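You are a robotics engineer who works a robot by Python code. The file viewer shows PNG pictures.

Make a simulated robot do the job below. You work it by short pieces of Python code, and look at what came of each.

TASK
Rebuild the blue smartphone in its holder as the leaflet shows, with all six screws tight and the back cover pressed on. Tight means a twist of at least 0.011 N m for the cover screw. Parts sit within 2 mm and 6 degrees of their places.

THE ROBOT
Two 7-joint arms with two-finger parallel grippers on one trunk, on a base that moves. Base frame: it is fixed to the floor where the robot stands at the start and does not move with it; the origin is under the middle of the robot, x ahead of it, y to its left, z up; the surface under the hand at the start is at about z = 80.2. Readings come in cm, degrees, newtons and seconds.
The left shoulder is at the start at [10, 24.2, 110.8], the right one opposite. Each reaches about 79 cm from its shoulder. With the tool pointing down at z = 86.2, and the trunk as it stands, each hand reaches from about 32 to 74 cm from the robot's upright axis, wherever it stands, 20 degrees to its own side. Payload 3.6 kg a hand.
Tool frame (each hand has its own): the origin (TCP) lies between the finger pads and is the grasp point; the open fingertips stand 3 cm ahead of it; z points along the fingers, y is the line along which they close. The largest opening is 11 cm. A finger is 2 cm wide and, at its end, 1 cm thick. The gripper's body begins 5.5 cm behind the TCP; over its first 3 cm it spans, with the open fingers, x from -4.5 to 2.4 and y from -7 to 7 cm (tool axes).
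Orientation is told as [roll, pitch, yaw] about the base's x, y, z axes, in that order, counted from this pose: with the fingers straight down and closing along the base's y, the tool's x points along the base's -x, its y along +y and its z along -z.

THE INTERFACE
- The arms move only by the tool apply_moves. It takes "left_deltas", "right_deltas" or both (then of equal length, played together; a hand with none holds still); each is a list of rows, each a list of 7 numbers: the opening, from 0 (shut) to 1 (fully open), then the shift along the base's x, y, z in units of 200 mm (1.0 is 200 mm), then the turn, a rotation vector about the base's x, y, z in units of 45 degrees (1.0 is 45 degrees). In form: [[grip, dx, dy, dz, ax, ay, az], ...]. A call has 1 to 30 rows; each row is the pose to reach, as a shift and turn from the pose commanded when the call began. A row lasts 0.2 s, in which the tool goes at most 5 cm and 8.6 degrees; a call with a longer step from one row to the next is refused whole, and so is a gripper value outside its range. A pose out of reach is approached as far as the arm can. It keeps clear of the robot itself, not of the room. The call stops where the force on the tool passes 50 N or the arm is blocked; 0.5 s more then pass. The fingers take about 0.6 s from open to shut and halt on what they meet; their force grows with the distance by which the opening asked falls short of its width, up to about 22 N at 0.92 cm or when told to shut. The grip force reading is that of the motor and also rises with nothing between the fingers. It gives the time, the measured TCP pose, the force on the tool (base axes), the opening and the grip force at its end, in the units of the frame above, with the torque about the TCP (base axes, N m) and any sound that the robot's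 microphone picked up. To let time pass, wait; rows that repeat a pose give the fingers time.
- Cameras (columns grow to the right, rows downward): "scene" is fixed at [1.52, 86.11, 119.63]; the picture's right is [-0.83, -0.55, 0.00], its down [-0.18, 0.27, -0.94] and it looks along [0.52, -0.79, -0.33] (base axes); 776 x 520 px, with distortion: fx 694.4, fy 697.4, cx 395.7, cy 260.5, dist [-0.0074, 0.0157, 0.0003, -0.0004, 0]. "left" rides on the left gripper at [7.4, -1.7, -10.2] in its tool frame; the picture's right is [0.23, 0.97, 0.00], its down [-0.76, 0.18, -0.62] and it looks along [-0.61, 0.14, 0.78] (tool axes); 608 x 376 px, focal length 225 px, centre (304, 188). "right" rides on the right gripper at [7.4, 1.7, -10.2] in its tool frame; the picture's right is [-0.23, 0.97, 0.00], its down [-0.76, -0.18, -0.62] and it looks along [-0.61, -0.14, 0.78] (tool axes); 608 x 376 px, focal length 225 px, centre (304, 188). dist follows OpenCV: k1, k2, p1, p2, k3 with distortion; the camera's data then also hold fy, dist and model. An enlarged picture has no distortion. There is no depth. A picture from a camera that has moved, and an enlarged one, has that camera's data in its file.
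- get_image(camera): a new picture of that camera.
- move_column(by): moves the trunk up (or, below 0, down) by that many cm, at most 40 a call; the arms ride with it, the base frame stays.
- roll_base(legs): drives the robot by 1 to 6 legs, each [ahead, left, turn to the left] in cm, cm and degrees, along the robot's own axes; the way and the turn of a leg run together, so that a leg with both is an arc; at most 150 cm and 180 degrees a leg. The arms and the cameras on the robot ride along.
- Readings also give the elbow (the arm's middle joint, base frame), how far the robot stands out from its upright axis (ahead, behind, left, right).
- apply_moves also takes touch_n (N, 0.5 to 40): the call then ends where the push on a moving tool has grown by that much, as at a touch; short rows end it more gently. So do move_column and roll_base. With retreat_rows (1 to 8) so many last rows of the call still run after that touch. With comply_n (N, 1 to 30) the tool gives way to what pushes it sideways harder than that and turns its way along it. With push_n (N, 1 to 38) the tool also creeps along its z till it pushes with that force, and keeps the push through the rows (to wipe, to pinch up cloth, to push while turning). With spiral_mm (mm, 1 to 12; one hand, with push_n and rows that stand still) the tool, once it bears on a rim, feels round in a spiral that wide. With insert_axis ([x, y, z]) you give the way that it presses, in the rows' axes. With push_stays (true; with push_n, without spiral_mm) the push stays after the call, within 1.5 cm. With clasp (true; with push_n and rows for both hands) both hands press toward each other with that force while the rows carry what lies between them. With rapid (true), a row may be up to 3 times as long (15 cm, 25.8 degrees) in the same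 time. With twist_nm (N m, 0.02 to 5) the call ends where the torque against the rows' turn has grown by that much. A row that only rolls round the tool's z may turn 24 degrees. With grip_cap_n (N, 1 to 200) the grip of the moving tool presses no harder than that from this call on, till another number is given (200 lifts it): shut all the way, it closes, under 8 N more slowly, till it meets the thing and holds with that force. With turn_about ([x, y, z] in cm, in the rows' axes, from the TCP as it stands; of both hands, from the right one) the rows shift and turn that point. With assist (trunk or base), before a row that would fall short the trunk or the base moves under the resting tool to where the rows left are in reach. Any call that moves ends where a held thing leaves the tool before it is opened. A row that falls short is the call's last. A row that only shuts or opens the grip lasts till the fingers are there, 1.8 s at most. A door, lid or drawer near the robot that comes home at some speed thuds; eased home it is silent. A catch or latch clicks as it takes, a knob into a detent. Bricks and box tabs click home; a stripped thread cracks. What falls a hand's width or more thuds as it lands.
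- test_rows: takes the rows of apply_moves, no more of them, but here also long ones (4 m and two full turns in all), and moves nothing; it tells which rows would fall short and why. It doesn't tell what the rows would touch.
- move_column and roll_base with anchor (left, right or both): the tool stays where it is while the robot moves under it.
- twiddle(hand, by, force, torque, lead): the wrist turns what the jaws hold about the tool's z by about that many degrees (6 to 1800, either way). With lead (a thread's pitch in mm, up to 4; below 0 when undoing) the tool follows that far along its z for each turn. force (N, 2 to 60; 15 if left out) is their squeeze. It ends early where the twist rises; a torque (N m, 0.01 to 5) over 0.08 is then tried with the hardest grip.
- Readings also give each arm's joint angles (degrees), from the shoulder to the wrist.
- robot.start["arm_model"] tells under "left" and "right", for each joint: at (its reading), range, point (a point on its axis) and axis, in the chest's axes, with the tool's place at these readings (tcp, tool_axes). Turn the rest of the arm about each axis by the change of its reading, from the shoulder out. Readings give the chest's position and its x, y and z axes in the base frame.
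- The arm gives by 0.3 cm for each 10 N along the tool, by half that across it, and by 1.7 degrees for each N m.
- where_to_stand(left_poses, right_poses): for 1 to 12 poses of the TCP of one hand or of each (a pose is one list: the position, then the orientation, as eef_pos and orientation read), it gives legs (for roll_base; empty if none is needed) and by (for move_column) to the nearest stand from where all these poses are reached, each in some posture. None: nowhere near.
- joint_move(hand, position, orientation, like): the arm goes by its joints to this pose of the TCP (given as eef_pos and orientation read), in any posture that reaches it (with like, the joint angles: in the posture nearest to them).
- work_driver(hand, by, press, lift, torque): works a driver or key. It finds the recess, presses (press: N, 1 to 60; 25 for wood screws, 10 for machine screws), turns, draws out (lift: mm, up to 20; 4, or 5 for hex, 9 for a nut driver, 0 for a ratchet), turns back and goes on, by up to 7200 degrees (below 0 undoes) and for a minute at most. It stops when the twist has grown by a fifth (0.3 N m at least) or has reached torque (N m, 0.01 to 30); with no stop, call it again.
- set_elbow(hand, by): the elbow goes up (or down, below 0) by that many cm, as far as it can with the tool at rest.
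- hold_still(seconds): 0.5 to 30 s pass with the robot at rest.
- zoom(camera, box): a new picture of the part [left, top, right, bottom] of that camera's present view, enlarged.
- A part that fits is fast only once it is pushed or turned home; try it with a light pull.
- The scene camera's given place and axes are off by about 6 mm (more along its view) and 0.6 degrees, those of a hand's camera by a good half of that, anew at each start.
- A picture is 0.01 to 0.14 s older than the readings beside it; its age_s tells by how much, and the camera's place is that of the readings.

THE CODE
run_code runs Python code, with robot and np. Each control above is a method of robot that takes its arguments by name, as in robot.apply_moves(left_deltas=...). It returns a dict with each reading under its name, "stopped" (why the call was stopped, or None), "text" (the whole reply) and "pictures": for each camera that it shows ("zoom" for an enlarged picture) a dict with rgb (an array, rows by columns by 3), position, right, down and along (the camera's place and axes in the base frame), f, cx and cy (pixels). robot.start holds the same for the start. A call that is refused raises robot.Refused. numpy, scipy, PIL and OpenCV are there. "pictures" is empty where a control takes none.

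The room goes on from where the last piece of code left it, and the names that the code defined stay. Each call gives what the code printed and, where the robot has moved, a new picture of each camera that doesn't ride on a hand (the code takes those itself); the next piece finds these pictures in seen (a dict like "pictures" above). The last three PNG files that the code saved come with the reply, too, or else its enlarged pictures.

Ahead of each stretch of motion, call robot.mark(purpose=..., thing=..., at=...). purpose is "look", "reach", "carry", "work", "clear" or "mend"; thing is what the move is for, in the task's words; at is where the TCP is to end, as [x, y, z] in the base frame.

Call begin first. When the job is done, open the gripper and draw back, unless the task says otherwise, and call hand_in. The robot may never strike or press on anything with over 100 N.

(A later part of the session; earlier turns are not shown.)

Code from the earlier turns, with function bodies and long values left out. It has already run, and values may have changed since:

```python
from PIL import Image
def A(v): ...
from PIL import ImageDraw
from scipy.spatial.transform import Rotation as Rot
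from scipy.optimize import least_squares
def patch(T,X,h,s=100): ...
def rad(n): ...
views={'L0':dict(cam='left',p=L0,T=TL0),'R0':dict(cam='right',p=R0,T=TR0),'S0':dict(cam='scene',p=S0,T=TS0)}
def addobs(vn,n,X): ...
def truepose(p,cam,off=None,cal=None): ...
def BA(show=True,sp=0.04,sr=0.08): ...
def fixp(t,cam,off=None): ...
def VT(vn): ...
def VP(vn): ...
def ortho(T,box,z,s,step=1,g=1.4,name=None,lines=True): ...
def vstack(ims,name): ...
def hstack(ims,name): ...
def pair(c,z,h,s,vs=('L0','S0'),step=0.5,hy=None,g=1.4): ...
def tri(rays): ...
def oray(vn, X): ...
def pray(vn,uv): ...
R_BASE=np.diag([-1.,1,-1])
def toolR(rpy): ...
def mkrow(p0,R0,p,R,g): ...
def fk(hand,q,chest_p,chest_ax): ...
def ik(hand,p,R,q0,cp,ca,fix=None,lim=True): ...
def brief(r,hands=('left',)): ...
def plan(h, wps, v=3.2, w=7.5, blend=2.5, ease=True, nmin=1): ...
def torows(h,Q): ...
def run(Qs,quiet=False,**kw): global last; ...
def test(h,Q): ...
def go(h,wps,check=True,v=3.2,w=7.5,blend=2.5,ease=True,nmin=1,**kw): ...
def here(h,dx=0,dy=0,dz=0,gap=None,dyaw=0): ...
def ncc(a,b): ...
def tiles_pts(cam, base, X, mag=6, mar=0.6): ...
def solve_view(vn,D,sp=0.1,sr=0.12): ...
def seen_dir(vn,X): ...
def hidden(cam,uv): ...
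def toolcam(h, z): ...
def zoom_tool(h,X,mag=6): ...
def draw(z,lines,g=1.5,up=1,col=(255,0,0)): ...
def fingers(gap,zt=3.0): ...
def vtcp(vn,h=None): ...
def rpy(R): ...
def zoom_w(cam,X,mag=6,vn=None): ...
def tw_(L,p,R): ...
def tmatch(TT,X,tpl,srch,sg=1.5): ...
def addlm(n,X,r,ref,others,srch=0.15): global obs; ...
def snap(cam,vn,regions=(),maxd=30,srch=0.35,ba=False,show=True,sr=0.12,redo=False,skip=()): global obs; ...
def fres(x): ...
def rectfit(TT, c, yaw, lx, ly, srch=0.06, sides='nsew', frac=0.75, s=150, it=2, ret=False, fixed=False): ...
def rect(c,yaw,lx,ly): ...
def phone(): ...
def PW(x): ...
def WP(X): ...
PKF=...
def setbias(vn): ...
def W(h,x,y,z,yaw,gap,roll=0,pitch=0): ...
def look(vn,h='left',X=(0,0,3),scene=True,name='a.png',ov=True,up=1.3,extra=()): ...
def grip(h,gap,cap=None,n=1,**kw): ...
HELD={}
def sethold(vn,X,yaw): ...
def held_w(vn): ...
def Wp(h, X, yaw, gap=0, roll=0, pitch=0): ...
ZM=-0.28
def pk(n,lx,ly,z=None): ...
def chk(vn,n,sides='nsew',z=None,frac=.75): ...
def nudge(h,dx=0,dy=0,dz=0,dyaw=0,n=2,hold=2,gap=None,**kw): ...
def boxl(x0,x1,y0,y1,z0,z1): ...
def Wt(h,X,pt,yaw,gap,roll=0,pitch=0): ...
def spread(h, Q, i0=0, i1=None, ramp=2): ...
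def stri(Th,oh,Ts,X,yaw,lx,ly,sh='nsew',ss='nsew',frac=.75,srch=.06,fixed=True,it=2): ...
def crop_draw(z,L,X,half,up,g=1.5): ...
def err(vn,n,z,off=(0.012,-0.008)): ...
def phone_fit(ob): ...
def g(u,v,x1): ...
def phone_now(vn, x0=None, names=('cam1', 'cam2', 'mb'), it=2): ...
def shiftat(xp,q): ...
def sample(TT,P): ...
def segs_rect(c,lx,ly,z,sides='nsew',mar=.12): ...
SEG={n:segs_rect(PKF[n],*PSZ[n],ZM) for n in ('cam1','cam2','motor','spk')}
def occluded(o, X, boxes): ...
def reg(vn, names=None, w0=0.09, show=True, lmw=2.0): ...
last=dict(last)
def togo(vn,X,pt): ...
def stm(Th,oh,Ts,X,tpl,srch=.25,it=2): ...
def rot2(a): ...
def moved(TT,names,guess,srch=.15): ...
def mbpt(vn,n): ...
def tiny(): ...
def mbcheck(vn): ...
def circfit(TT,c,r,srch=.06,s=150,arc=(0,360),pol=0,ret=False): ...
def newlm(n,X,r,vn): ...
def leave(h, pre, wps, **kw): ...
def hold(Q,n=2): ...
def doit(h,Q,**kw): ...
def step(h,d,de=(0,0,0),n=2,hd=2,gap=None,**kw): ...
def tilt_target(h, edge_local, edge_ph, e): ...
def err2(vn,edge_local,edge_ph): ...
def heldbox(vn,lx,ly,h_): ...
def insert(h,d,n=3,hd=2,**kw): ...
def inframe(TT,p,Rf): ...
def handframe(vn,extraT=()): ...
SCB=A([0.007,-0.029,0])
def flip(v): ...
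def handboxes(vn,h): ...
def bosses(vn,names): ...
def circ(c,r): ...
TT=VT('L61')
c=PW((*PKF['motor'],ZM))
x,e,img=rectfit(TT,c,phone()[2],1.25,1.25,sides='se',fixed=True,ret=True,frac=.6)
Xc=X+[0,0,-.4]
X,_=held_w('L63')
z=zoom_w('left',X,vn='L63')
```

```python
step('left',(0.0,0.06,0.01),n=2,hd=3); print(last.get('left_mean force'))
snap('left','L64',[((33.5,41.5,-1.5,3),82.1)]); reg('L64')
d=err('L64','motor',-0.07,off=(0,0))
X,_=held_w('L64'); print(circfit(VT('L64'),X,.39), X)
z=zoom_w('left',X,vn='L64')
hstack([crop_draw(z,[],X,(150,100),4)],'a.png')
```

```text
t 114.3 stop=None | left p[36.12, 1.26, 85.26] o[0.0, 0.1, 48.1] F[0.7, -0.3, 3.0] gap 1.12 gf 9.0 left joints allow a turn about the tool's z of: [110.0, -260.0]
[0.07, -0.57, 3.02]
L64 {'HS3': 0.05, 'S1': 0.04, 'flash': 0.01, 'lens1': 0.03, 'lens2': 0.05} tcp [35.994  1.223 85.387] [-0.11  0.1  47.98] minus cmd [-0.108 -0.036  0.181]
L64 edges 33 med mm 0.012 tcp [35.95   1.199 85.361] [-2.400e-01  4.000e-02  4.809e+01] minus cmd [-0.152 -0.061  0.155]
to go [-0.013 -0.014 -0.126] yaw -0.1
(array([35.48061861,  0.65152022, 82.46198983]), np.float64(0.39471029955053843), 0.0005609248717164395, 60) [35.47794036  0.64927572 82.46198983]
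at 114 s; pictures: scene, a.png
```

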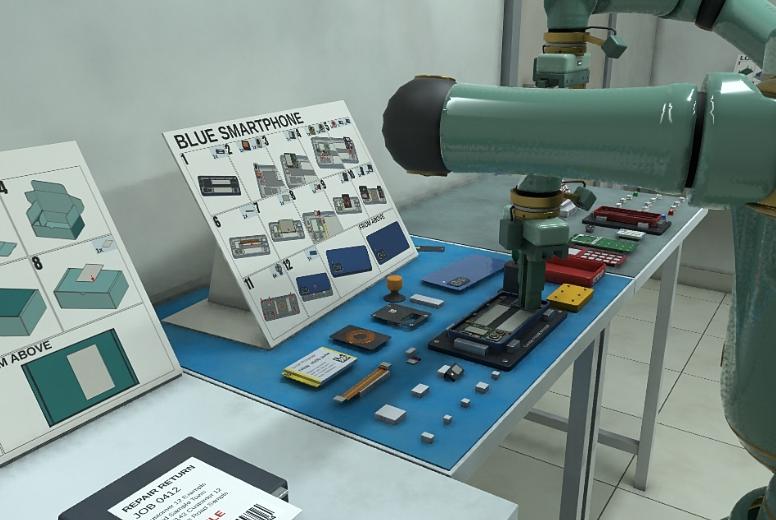

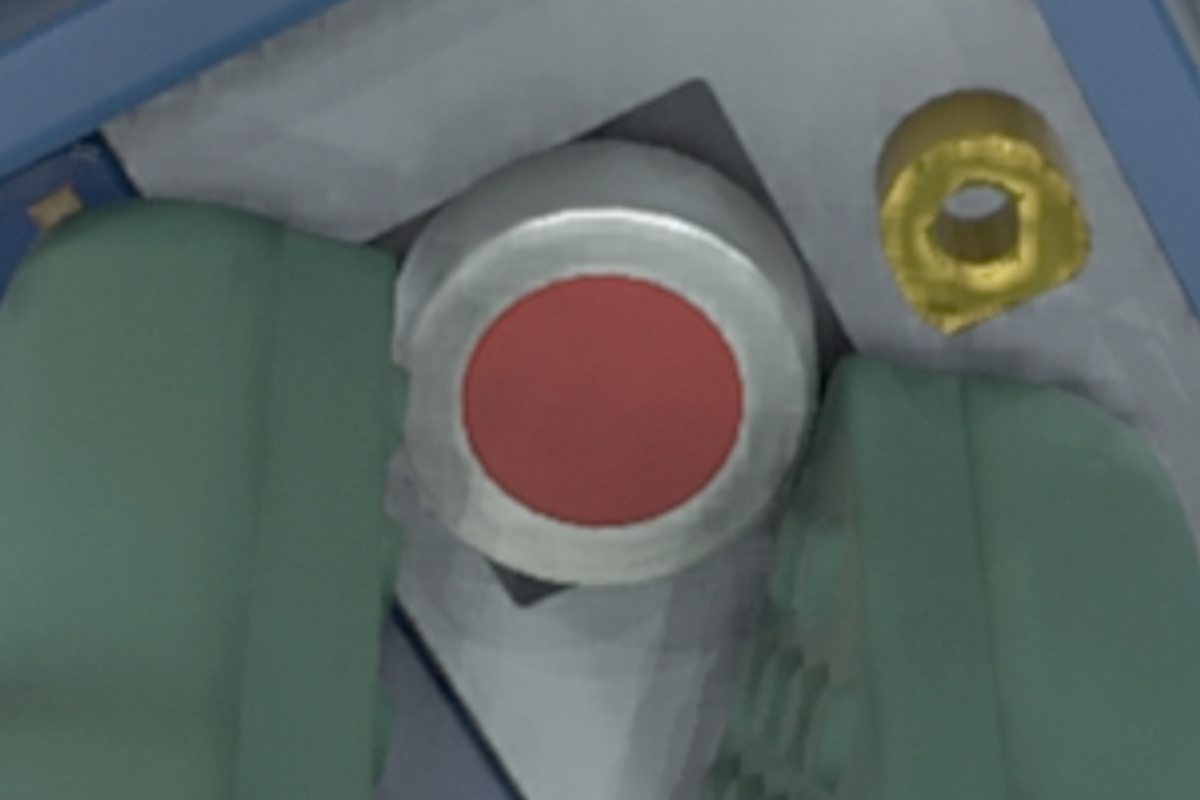

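```python
def toolpatch(vn,c,h,s=300):
    p,R=vtcp(vn); Rf=R@R_BASE; TT=inframe(VT(vn),p,Rf); return patch(TT,flip(c),h,s)
c=HELD['left']['pt']+[0.1,0,0.4]
ims=[(255*(toolpatch(v,c,.9)/255.)**(1/1.6)).astype(np.uint8) for v in ('L61','L63','L64')]
hstack(ims,'a.png')
look('L64',X=(0.7,0,3.1),name='b.png',ov=True)
```

```text
at 114 s; pictures: a.png, b.png
```

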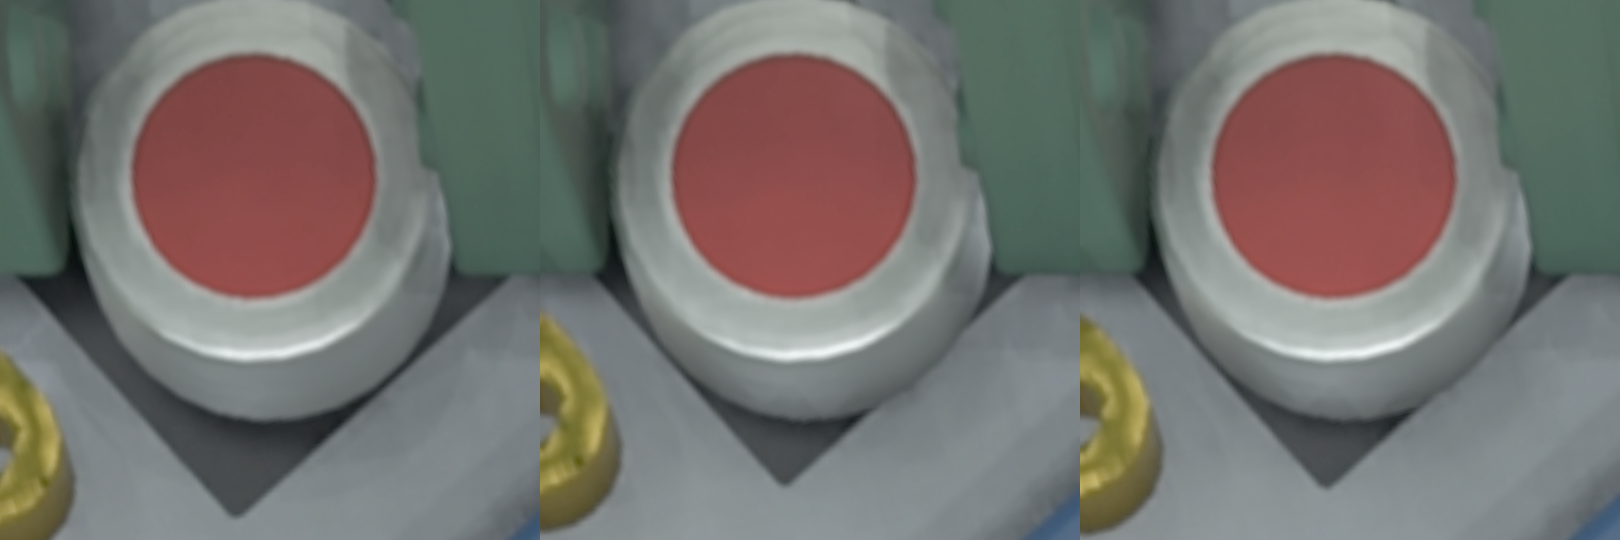

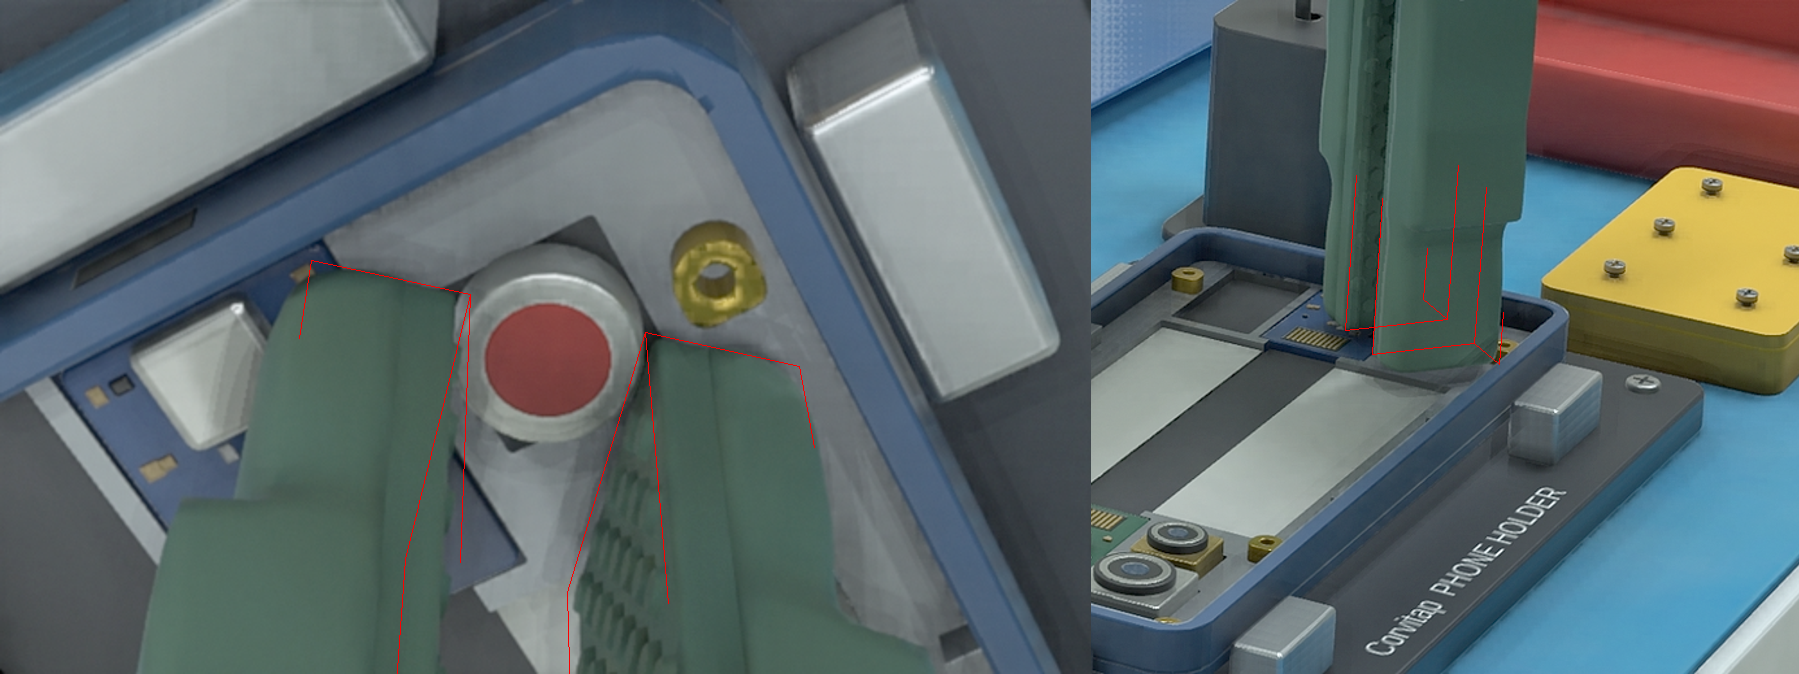

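```python
step('left',(0.0,0.02,0.05),n=1,hd=3); print(last.get('left_mean force'))
snap('left','L65',[((33.5,41.5,-1.5,3),82.1)]); reg('L65')
d=err('L65','motor',-0.07,off=(0,0))
ims=[(255*(toolpatch(v,c,.9)/255.)**(1/1.6)).astype(np.uint8) for v in ('L64','L65')]
hstack(ims,'a.png')
```

```text
t 115.2 stop=None | left p[36.12, 1.27, 85.27] o[0.0, 0.1, 48.1] F[0.9, -2.8, 1.3] gap 1.12 gf 8.6 left joints allow a turn about the tool's z of: [110.0, -260.0]
[-0.01, -1.4, 1.7]
L65 {'HS3': 0.05, 'S1': 0.04, 'flash': 0.01, 'lens1': 0.03, 'lens2': 0.05} tcp [35.998  1.238 85.401] [-0.06  0.13 47.97] minus cmd [-0.104 -0.042  0.145]
L65 edges 32 med mm 0.010 tcp [35.95   1.221 85.383] [-0.18  0.09 48.06] minus cmd [-0.152 -0.059  0.127]
to go [-0.009 -0.036 -0.148] yaw -0.07
at 115 s; pictures: scene, a.png
```

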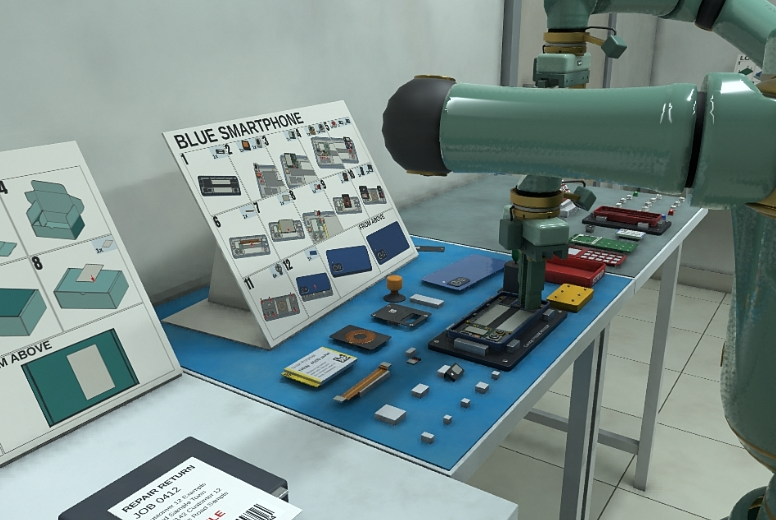

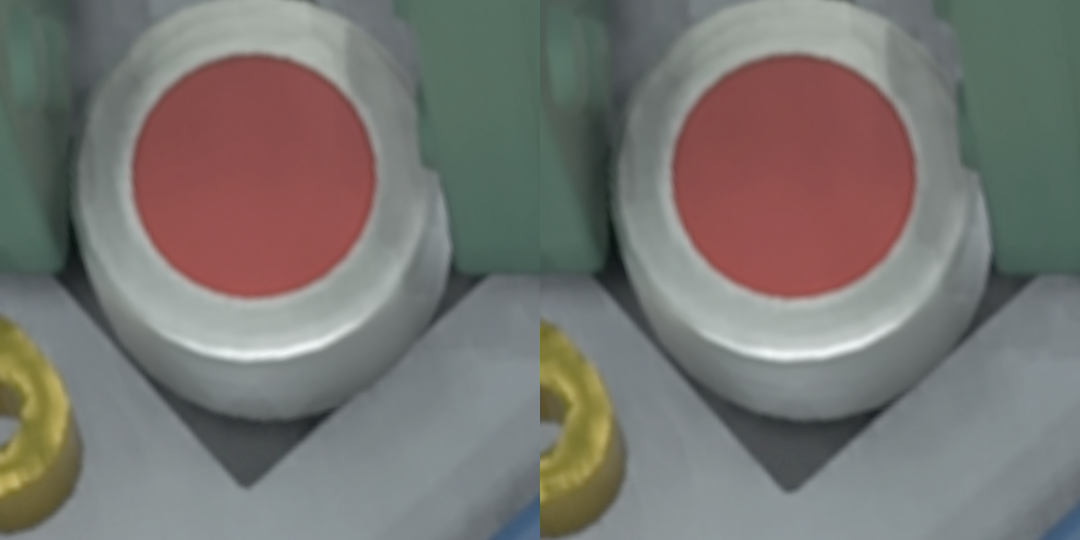

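```python
ims=[]
for v in ('L61','L63','L64','L65'):
    p_=toolpatch(v,HELD['left']['pt']+[0.42,-0.38,0.4],.42,500).astype(float); p_=np.clip((p_-20)/(110-20),0,1)*255; ims.append(p_.astype(np.uint8))
hstack(ims,'a.png')
```

```text
at 115 s; pictures: a.png
```

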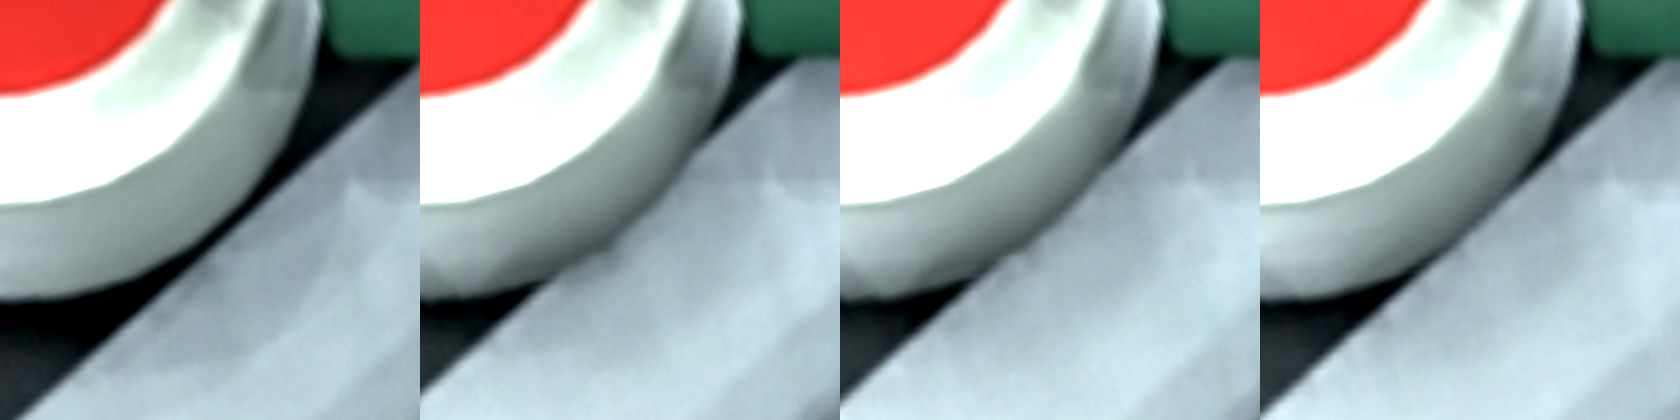

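```python
Q=A([here('left',0,0.02,0)]*2+[here('left',0,0.0,-0.03)]+[here('left',0,-0.01,-0.05)]*3)
run({'left':Q}); print(last.get('left_mean force'))
snap('left','L66',[((33.5,41.5,-1.5,3),82.1)]); reg('L66')
d=err('L66','motor',-0.07,off=(0,0))
ims=[(255*(toolpatch(v,c,.9)/255.)**(1/1.6)).astype(np.uint8) for v in ('L65','L66')]
hstack(ims,'a.png')
```

```text
t 116.5 stop=None | left p[36.12, 1.28, 85.27] o[0.0, 0.2, 48.1] F[0.7, -2.2, 2.3] gap 1.12 gf 9.4 left joints allow a turn about the tool's z of: [110.0, -260.0]
[0.16, -1.81, 1.97]
L66 {'HS3': 0.05, 'S1': 0.04, 'flash': 0.03, 'lens1': 0.01, 'lens2': 0.02} tcp [36.001  1.248 85.389] [-0.06  0.08 47.96] minus cmd [-0.101 -0.021  0.183]
L66 edges 33 med mm 0.012 tcp [35.954  1.225 85.365] [-1.800e-01  3.000e-02  4.806e+01] minus cmd [-0.148 -0.045  0.159]
to go [-0.016 -0.042 -0.129] yaw -0.08
at 117 s; pictures: scene, a.png
```

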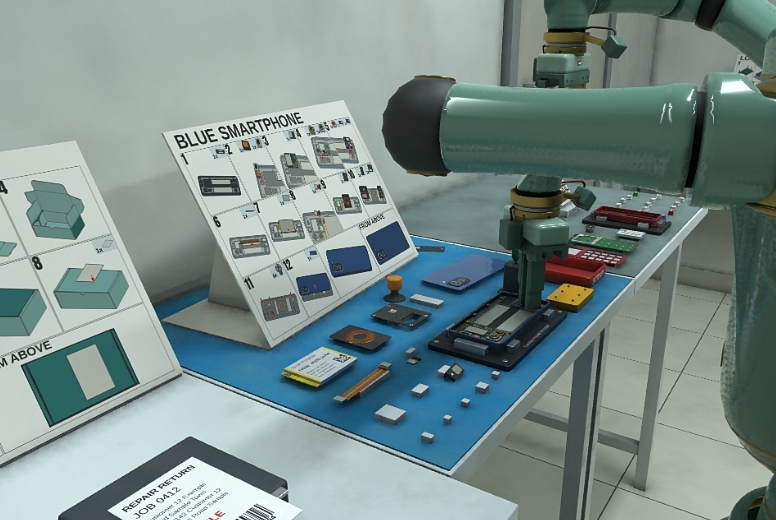

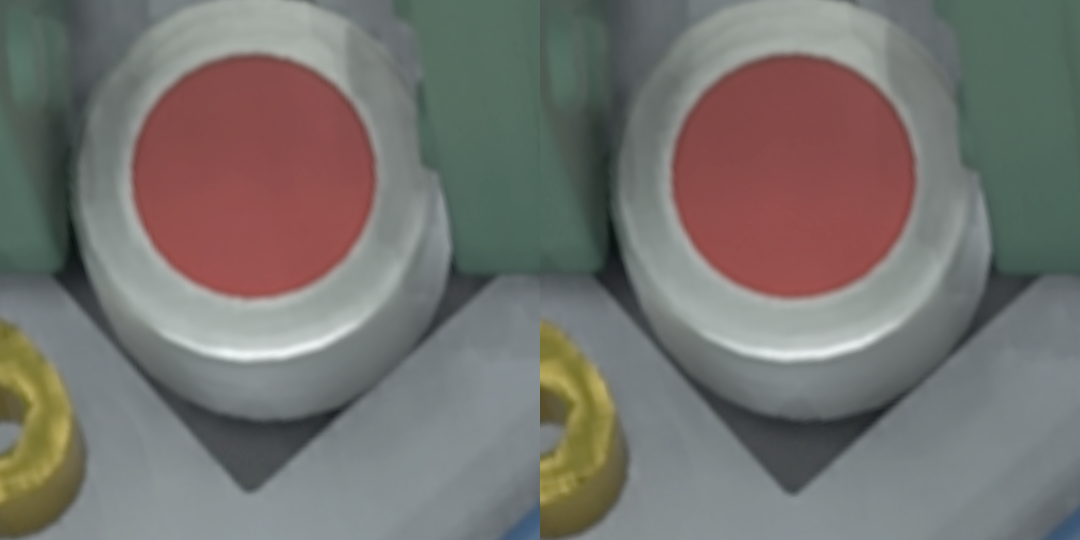

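```python
def about(h,pt,de,d=(0,0,0),gap=None):
    a=here(h,gap=gap); X=a[:3]+toolR(a[3:6])@A(pt); b=a.copy(); b[3:6]+=de; b[:3]=X+A(d)-toolR(b[3:6])@A(pt); return b
pt=HELD['left']['pt']
Q=A([about('left',pt,(0,0,-1.2)),about('left',pt,(0,0,-2.5))]+[about('left',pt,(0,0,-2.5))]*3)
run({'left':Q}); print(last.get('left_mean force'))
snap('left','L67',[((33.5,41.5,-1.5,3),82.1)]); reg('L67')
d=err('L67','motor',-0.07,off=(0,0))
ims=[(255*(toolpatch(v,c,.9)/255.)**(1/1.6)).astype(np.uint8) for v in ('L66','L67')]
hstack(ims,'a.png')
```

```text
t 117.6 stop=None | left p[36.11, 1.26, 85.28] o[-0.1, 0.2, 45.5] F[0.8, -1.2, 1.7] gap 1.12 gf 8.8 left joints allow a turn about the tool's z of: [110.0, -270.0]
[0.48, -1.42, 1.57]
L67 {'HS3': 0.04, 'S1': 0.03, 'flash': 0.02, 'lens1': 0.03, 'lens2': 0.02} tcp [36.009  1.339 85.418] [-0.14  0.22 45.32] minus cmd [-0.116  0.091  0.212]
L67 edges 36 med mm 0.013 tcp [35.965  1.296 85.374] [-0.28  0.12 45.49] minus cmd [-0.16   0.048  0.168]
to go [-0.003 -0.129 -0.139] yaw 2.5
at 118 s; pictures: scene, a.png
```

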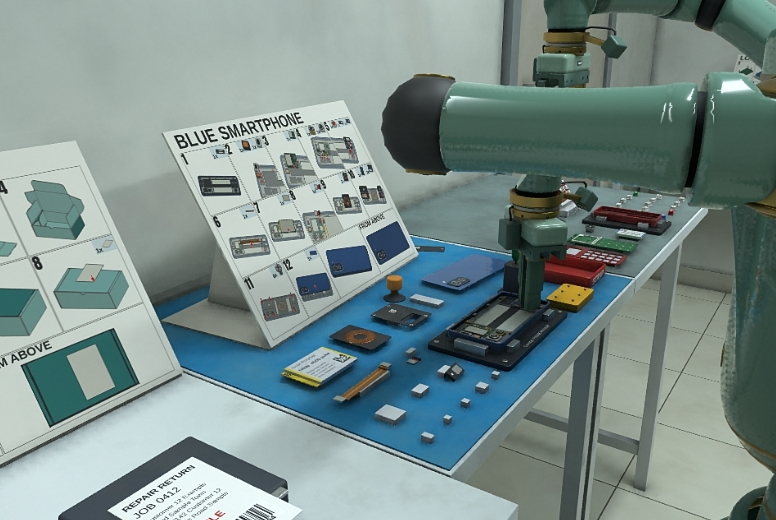

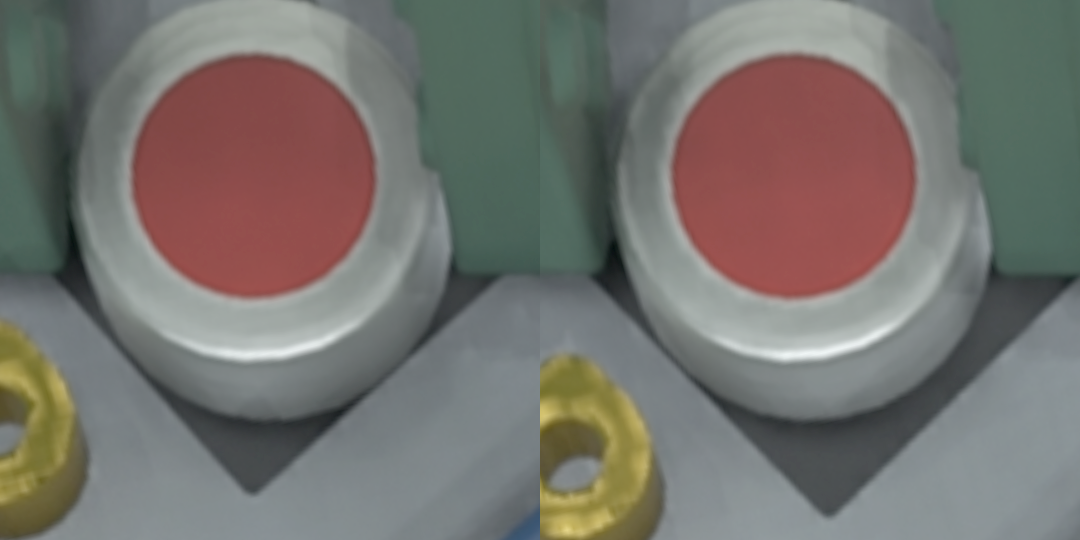

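```python
print(list(views)); print({k:v for k,v in last.items() if 'torque' in k})
p,R=vtcp('L67')
def foot(gap,zt=3.0):
    return [[(1,s*gap/2,zt),(1,s*(gap/2+1.08),zt),(-1,s*(gap/2+1.08),zt),(-1,s*gap/2,zt),(1,s*gap/2,zt)] for s in (1,-1)]
L=tw_(foot(1.15),p,R)
print([np.round([WP(x) for x in l],2) for l in L])
z=zoom_w('scene',PW((-1,-7,0)))
hstack([crop_draw(z,[],PW((-1,-7,0)),(200,130),4.5)],'a.png')
def orthoL(TT,box,z,s,L=(),g=1.5):
    im=ortho(TT,box,z,s,g=g,lines=False); d=ImageDraw.Draw(im)
    for l in L: d.line([((box[3]-v[1])*s,(box[1]-v[0])*s) for v in l],fill=(255,0,0))
    return im
bx=(33.4,41.4,-1.5,4)
hstack([orthoL(VT(v),bx,82.3,110,L) for v in ('L60','L50','L0') if v in views],'b.png')
```

```text
['L0', 'R0', 'S0', 'L1', 'R1', 'L2', 'L3', 'L4', 'L5', 'L6', 'L7', 'L8', 'L9', 'L10', 'L11', 'L12', 'L13', 'L14', 'L15', 'L16', 'L17', 'L18', 'L19', 'S1', 'R2', 'L20', 'L21', 'L22', 'L23', 'L24', 'R3', 'S2', 'L25', 'L26', 'L27', 'L28', 'L29', 'L30', 'L31', 'L32', 'L33', 'L34', 'L35', 'L36', 'L37', 'L38', 'L39', 'L40', 'L41', 'L42', 'L43', 'L44', 'L45', 'L46', 'L47', 'L48', 'L49', 'L50', 'L51', 'L52', 'L53', 'L54', 'L55', 'L56', 'L57', 'L58', 'L59', 'L60', 'L61', 'L62', 'L63', 'L64', 'L65', 'L66', 'L67']
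{'left_ft_torque': [-0.09, -0.02, 0.02], 'right_ft_torque': [-0.01, 0.0, 0.0]}
[array([[-2.56, -7.61, -0.03],
       [-3.33, -6.86, -0.04],
       [-1.93, -5.43, -0.04],
       [-1.16, -6.18, -0.04],
       [-2.56, -7.61, -0.03]]), array([[-1.73, -8.41, -0.03],
       [-0.96, -9.17, -0.02],
       [ 0.44, -7.74, -0.03],
       [-0.34, -6.98, -0.03],
       [-1.73, -8.41, -0.03]])]
at 118 s; pictures: a.png, b.png
```

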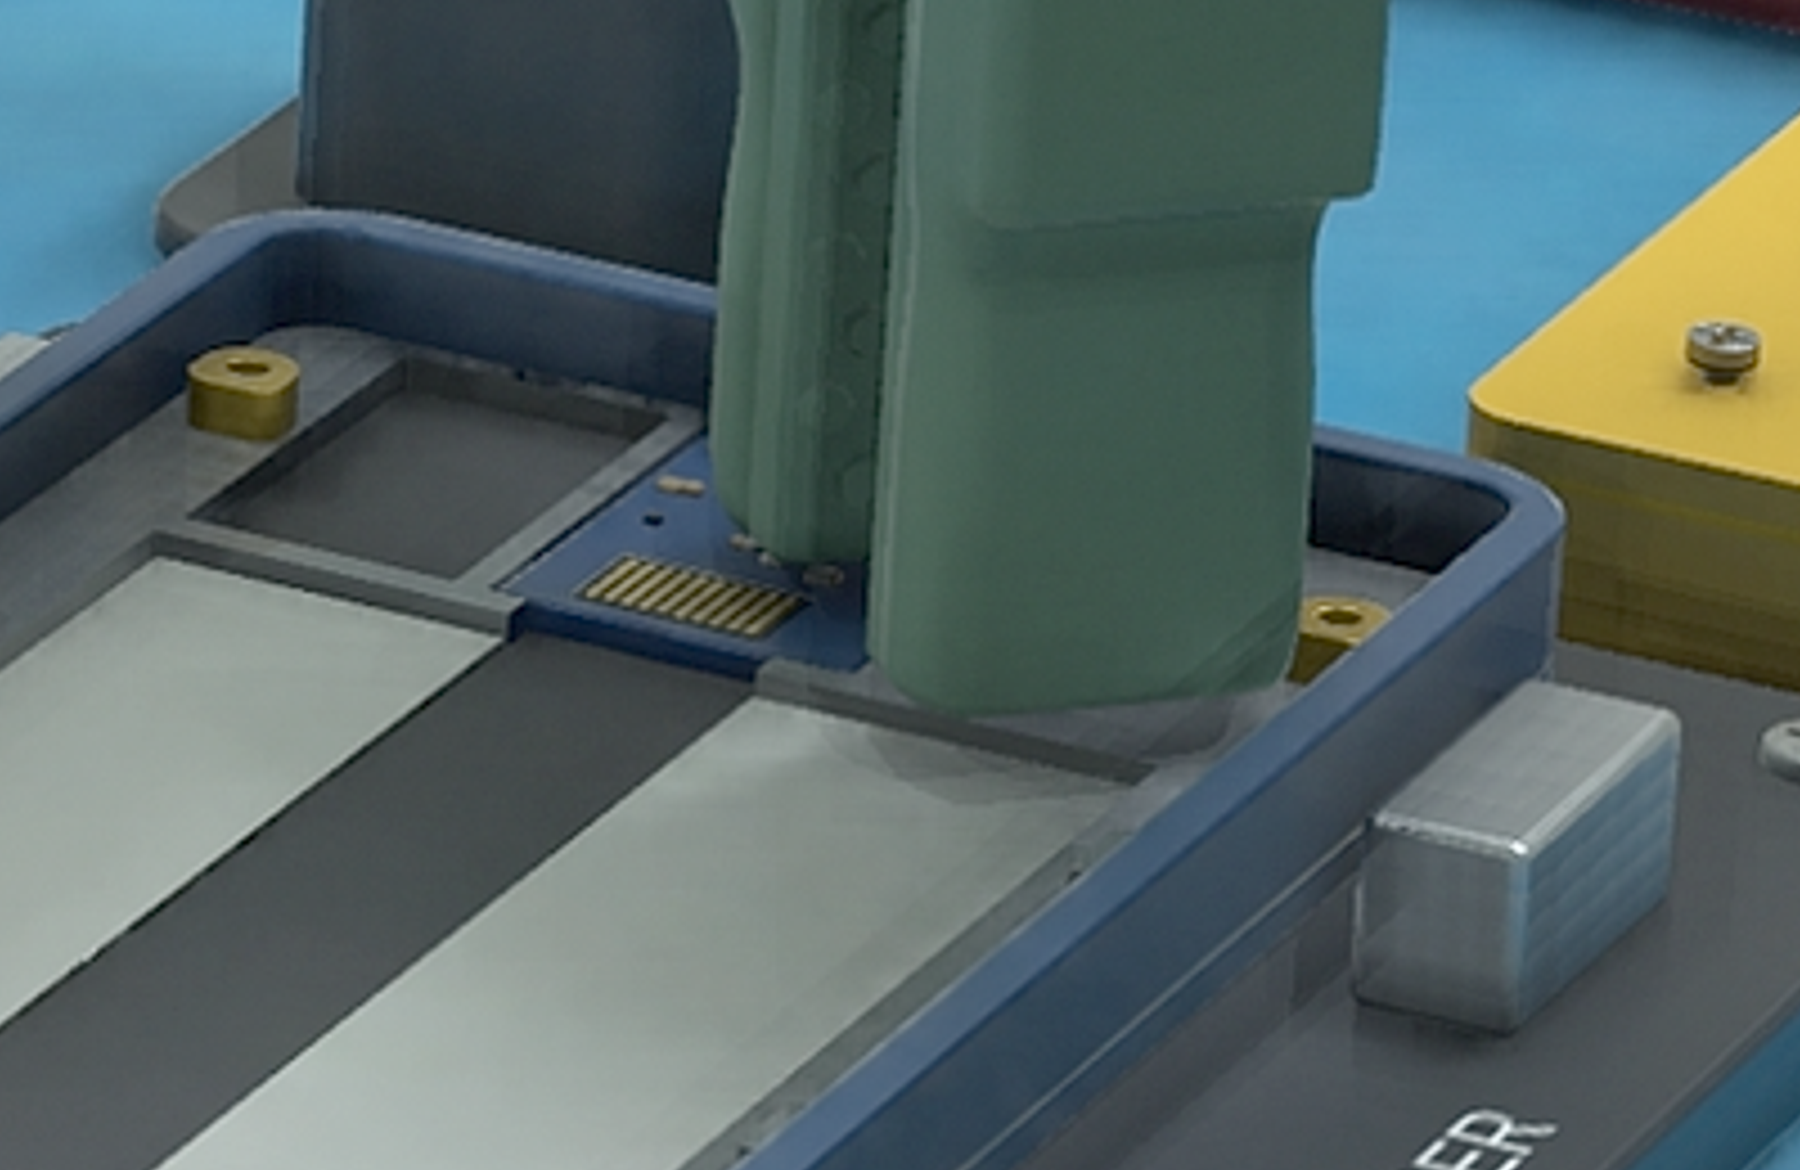

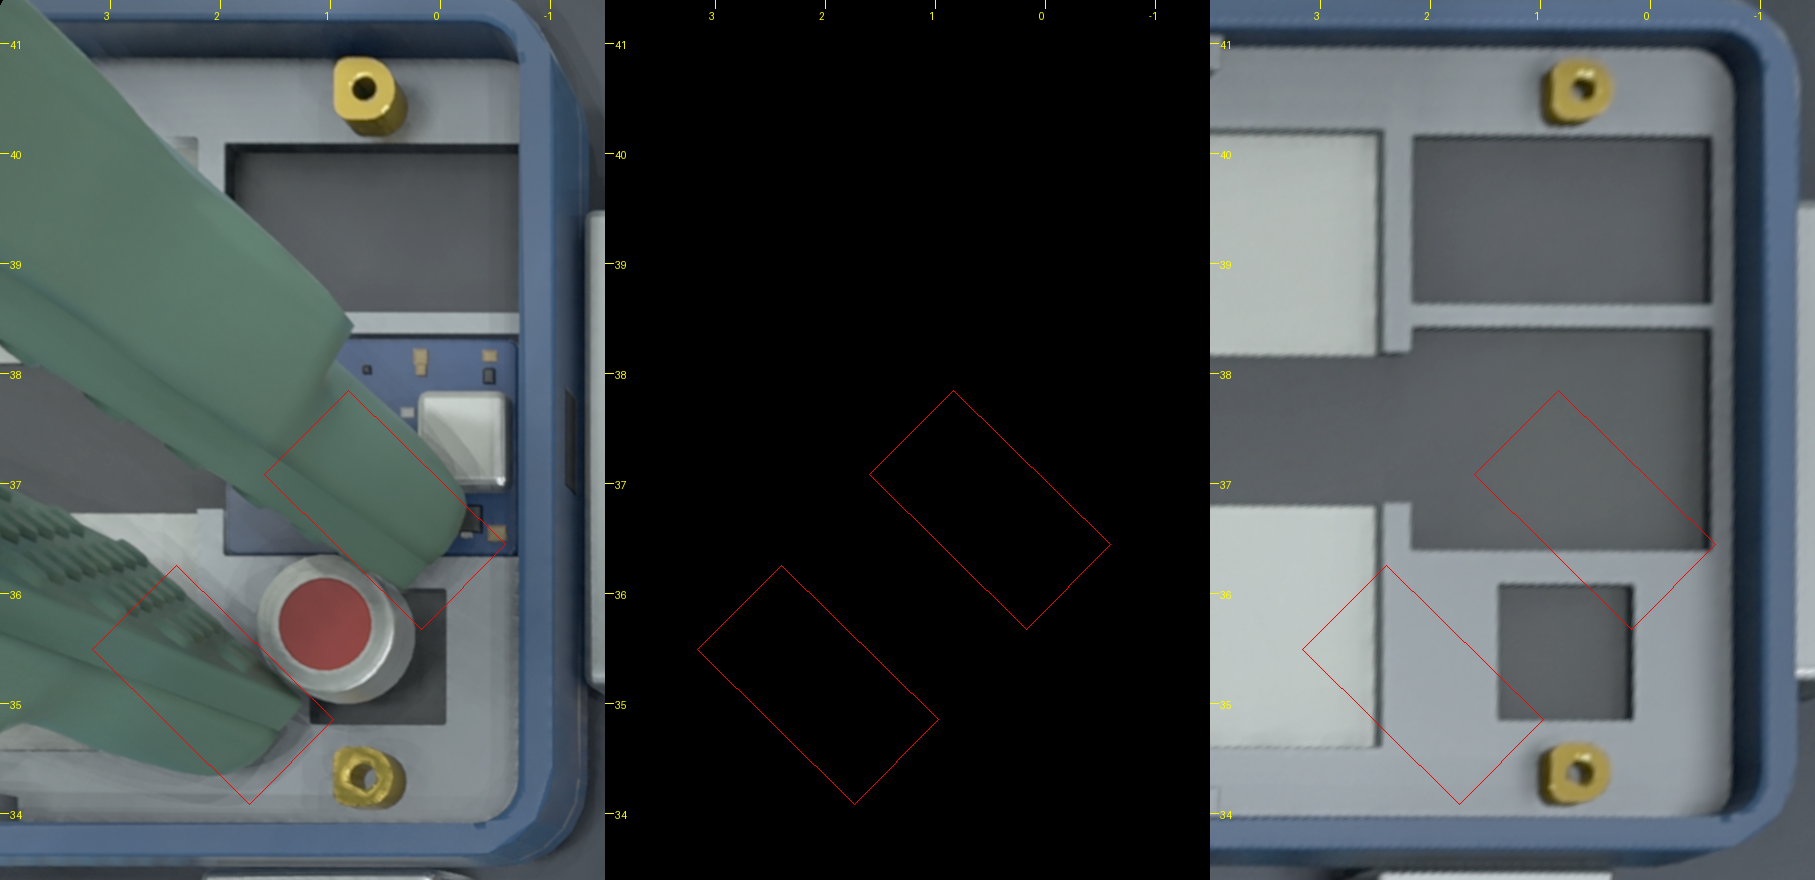

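```python
ptb=HELD['left']['pt']+[0,0,.4]
Q=A([about('left',ptb,(-1.5,0,0),(0,-.02,0)),about('left',ptb,(-3,0,0),(0,-.04,-.01))]+[about('left',ptb,(-3,0,0),(0,-.06,-.03)),about('left',ptb,(-3,0,0),(0,-.08,-.04))]+[about('left',ptb,(-3,0,0),(0,-.09,-.04))]*3)
run({'left':Q}); print(last.get('left_mean force'))
snap('left','L68',[((33.5,41.5,-1.5,3),82.1)]); reg('L68')
d=err('L68','motor',-0.07,off=(0,0))
ims=[(255*(toolpatch(v,c,.9)/255.)**(1/1.6)).astype(np.uint8) for v in ('L67','L68')]
hstack(ims,'a.png')
```

```text
t 119.1 stop=None | left p[36.01, 1.37, 85.29] o[-2.8, 0.3, 45.6] F[0.3, 1.5, 1.7] gap 1.12 gf 8.5 left joints allow a turn about the tool's z of: [120.0, -260.0]
[0.08, 0.26, 1.2]
L68 {'HS3': 0.11, 'S1': 0.08, 'flash': 0.01, 'lens1': 0.0, 'lens2': 0.04} tcp [35.925  1.34  85.276] [-3.    0.21 45.35] minus cmd [-0.077  0.061  0.115]
L68 edges 33 med mm 0.021 tcp [35.887  1.306 85.255] [-3.09  0.12 45.47] minus cmd [-0.115  0.026  0.093]
to go [-0.026 -0.038 -0.025] yaw 2.51
at 119 s; pictures: scene, a.png
```

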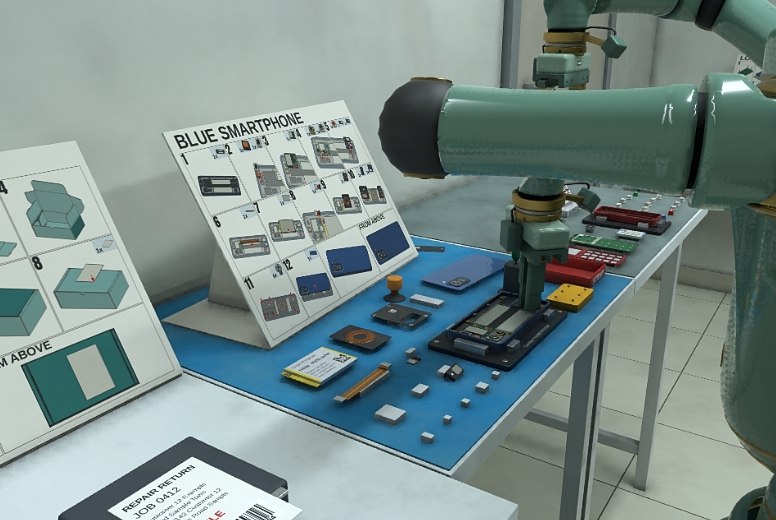

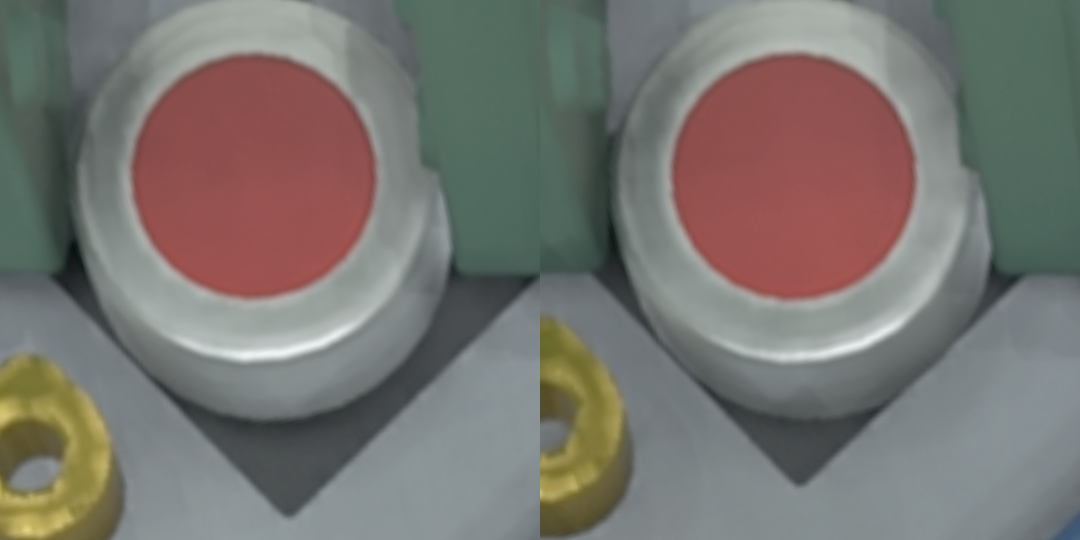

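```python
X=A([36.8,21.4,80.7])
z=zoom_w('scene',X)
a=crop_draw(z,[],X,(130,90),4)
good=[]
for v in views:
    if views[v]['cam']=='scene': continue
    try:
        _,ok=sample(VT(v),X[None]+A([[1,1.5,0],[-1,-1.5,0],[1,-1.5,0],[-1,1.5,0]]))
        if ok.all(): good.append((v,np.round(VP(v)['position'],1).tolist()))
    except Exception as e: pass
print(good)
Image.fromarray(a).save('a.png')
```

```text
[('L0', [26.7, 20.7, 124.0]), ('L1', [21.7, 20.8, 124.0]), ('L5', [39.4, 6.0, 96.4]), ('L6', [39.3, 6.0, 96.0]), ('L7', [39.4, 5.9, 95.9]), ('L8', [39.4, 5.8, 95.7]), ('L9', [39.4, 5.8, 95.6]), ('L14', [41.0, 4.3, 96.0]), ('L15', [41.0, 4.2, 95.4]), ('L16', [40.9, 4.3, 95.2]), ('L17', [41.0, 4.3, 95.2]), ('L18', [40.9, 4.3, 95.2]), ('L28', [40.4, 4.4, 96.6]), ('L29', [40.2, 4.4, 96.1]), ('L30', [40.3, 4.4, 95.9]), ('L33', [23.0, 18.7, 94.9]), ('L34', [23.0, 18.7, 94.1]), ('L35', [23.0, 18.6, 94.1]), ('L36', [27.5, 9.4, 96.4]), ('L37', [27.5, 9.7, 95.9]), ('L38', [27.5, 9.6, 95.6]), ('L39', [27.5, 9.5, 95.7]), ('L40', [27.5, 9.4, 95.6])]
at 119 s; pictures: a.png
```

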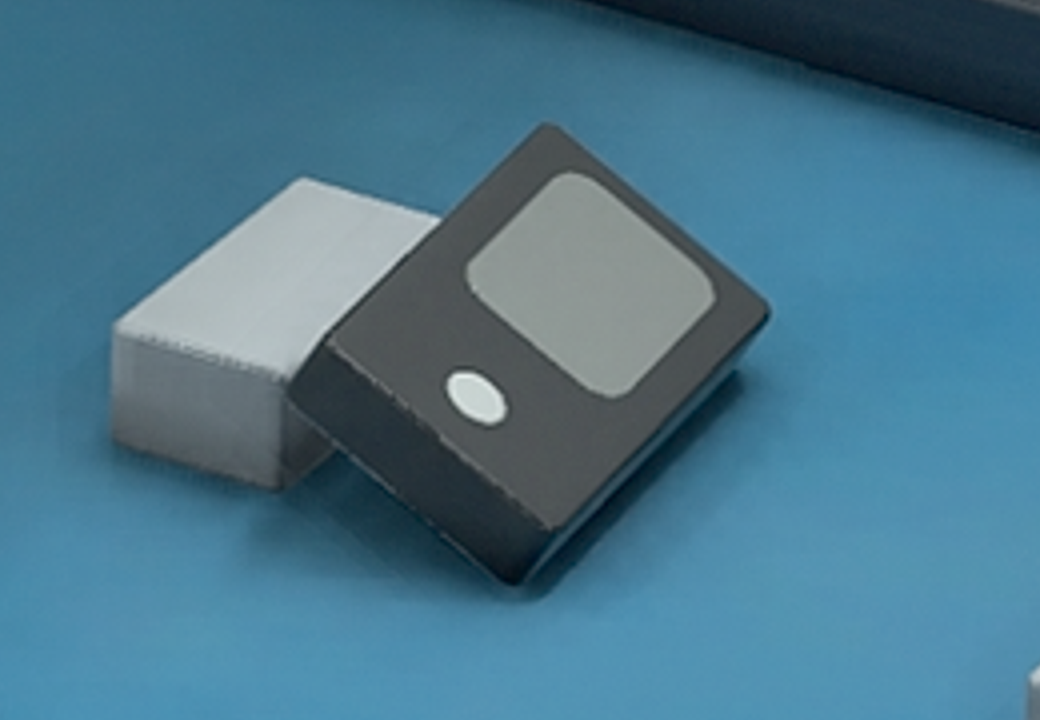

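```python
def sceneT(X): 
    zs=dict(zoom_w('scene',X)); zs['position']=zs['position']+SCB; return [zs]
def facefit(Ts,c,e,lx,ly,srch=(.15,.08,.05),sides=None,frac=.75,free=True,show=None,s=150):
    # pose (centre, rpy) and size of a flat rectangle from several views
    x=np.r_[c,e,lx,ly].astype(float)
    for w in srch:
        Rf=Rot.from_euler('xyz',x[3:6],degrees=True).as_matrix(); ob=[]; ims=[]
        for k,T in enumerate(Ts):
            TT=inframe(T,x[:3],Rf); sd=sides[k] if sides else 'nsew'
            y,er,im=rectfit(TT,(0,0,0),0,x[6],x[7],srch=w,frac=frac,sides=sd,ret=True,s=s); ims.append(im)
            q=rect((y[0],y[1],0),*y[2:]); o=A(T[0]['position'])
            for nm,(i,j) in dict(n=(0,1),e=(1,2),s=(2,3),w=(3,0)).items():
                if nm in sd:
                    for u in (.15,.85): ob.append((o,x[:3]+Rf@(q[i]+(q[j]-q[i])*u)-o,nm,1/(.004+.0002*np.linalg.norm(o-x[:3]))))
        def res(y):
            R=Rot.from_euler('xyz',y[3:6],degrees=True).as_matrix(); r=[]
            for o,d,nm,wt in ob:
                ol=R.T@(o-y[:3]); dl=R.T@d; P=ol-dl*ol[2]/dl[2]
                r.append(wt*{'n':P[0]-y[6]/2,'s':-P[0]-y[6]/2,'w':P[1]-y[7]/2,'e':-P[1]-y[7]/2}[nm])
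            return np.r_[r,(y[6:]-[lx,ly])*(5 if free else 500),(y[3:5]-e[:2])*.1,(y[:3]-c)*.5]
        so=least_squares(res,x,loss='soft_l1'); x=so.x
    if show: hstack(ims[:4],show)
    print('fit',np.round(x,3),'rms',round(float(np.sqrt(np.mean(so.fun**2))),2)); return x
Ts=[sceneT(X),VT('L0'),VT('L34'),VT('L38'),VT('L1')]
xs=facefit(Ts,A([36.6,21.45,80.97]),A([0,-35.,3]),1.48,2.68,srch=(.2,.1,.06,.05),show='a.png')
```

```text
fit [ 36.643  21.471  80.957  -0.498 -29.334   4.135   1.488   2.505] rms 1.42
at 119 s; pictures: a.png
```

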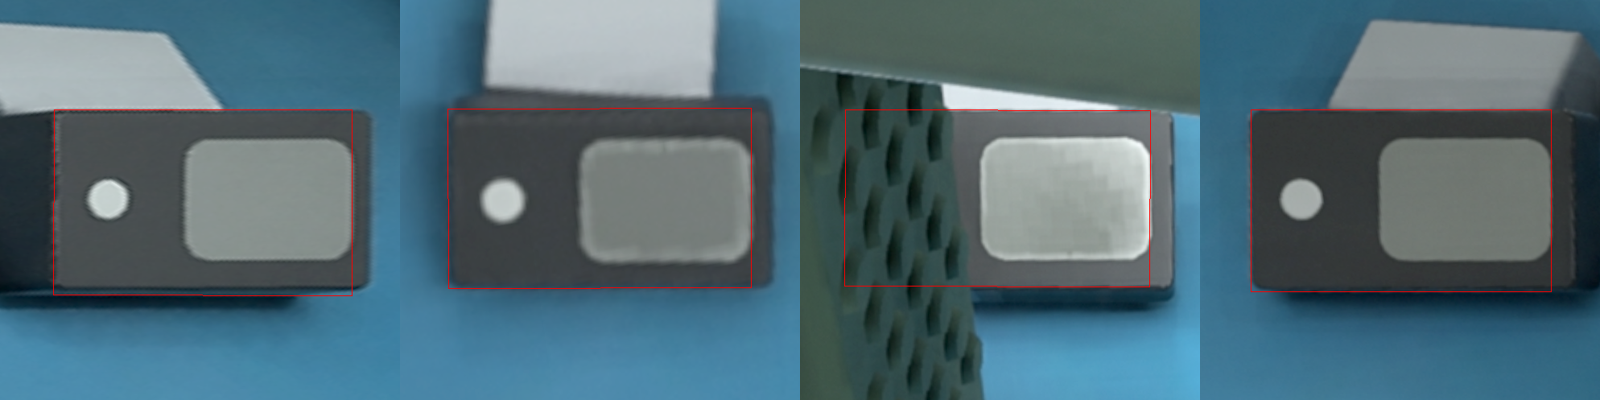

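```python
xs=facefit([Ts[0],Ts[1],Ts[3],Ts[4]],A([36.65,21.385,80.957]),A([0,-29.3,4.1]),1.49,2.69,srch=(.06,.04),show='a.png')
Rs=Rot.from_euler('xyz',xs[3:6],degrees=True).as_matrix()
for pitch in (-29.5,-25,-20,-15):
    for yw,sg in ((4,1),(184,-1)):
        e=A([0,pitch*sg,yw]); p=xs[:3]-toolR(e)@A([0,0,2.87])
        Q=plan('left',[here('left',0,0,6),np.r_[p,e,3.5]])
        print(pitch,yw,np.round(p,1),test('left',Q)[:330]); 
e=[0,-29.5,4]; p=(xs[:3]-toolR(e)@A([0,0,2.87])).tolist()
print(robot.where_to_stand(left_poses=[p+e,[39.4,.7,85.5,-7,0,0]])['text'])
print(last['text'])
```

```text
fit [ 3.6648e+01  2.1367e+01  8.0949e+01 -5.3000e-02 -2.9960e+01  4.1970e+00
  1.5050e+00  2.6630e+00] rms 0.77
-29.5 4 [35.2 21.3 83.4] left hand would fall short: row 11 (row 11: joint 4, 5 at its end (1 is at the shoulder); short by 0.9 cm and 2.0 degrees; the last pose is in reach with the trunk moved by 5.0 cm; with assist the robot looks for a place from which the rows are in reach)
-29.5 184 [35.2 21.3 83.4] left hand would fall short: row 21, 22, 23 (row 21: joint 4, 5 at its end (1 is at the shoulder); short by 1.0 cm and 6.0 degrees; the last pose is in reach with the trunk moved by 5.0 cm; with assist the robot looks for a place from which the rows are in reach)
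-25 4 [35.4 21.3 83.5] every row is in reach
-25 184 [35.4 21.3 83.5] every row is in reach
-20 4 [35.7 21.3 83.6] every row is in reach
-20 184 [35.7 21.3 83.6] every row is in reach
-15 4 [35.9 21.3 83.7] every row is in reach
-15 184 [35.9 21.3 83.7] every row is in reach
legs: []
by: 10.0
time_s: 119.1
left_eef_pos: [36.01, 1.37, 85.29]
left_orientation: [-2.8, 0.3, 45.6]
left_force: [0.3, 1.5, 1.7]
left_mean force: [0.08, 0.26, 1.2]
left_ft_torque: [0.0, 0.02, 0.02]
left_finger_gap: 1.12
left_grip_force: 8.5
left_joint angles: [103.4, 16.7, -102.7, 112.6, -123.5, 90.9, -64.6]
left_elbow: [35.5, 30.45, 110.44]
right_eef_pos: [41.93, -21.02, 104.79]
right_orientation: [0.1, 0.0, -0.1]
right_force: [-0.2, -0.8, 0.0]
right_mean force: [-0.27, 0.3, 0.13]
right_ft_torque: [0.0, -0.02, 0.03]
right_finger_gap: 11.0
right_grip_force: 0.0
right_joint angles: [136.2, 45.7, -107.5, 109.3, -101.1, 108.7, -154.9]
right_elbow: [24.99, -44.7, 122.98]
left joints allow a turn about the tool's z of: [120.0, -260.0]
trunk travel left (down, up): [-22.5, 53.8]
robot x, y, heading: [-5.04, 0.1, -0.0]
stands out: [52.6, 30.2, 36.3, 51.6]
chest position: [3.04, 0.09, 111.22]
chest axes: [[0.9747, -0.0017, -0.2236], [0.0017, 1.0, 0.0], [0.2236, -0.0004, 0.9747]]
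at 119 s; pictures: scene, a.png
```

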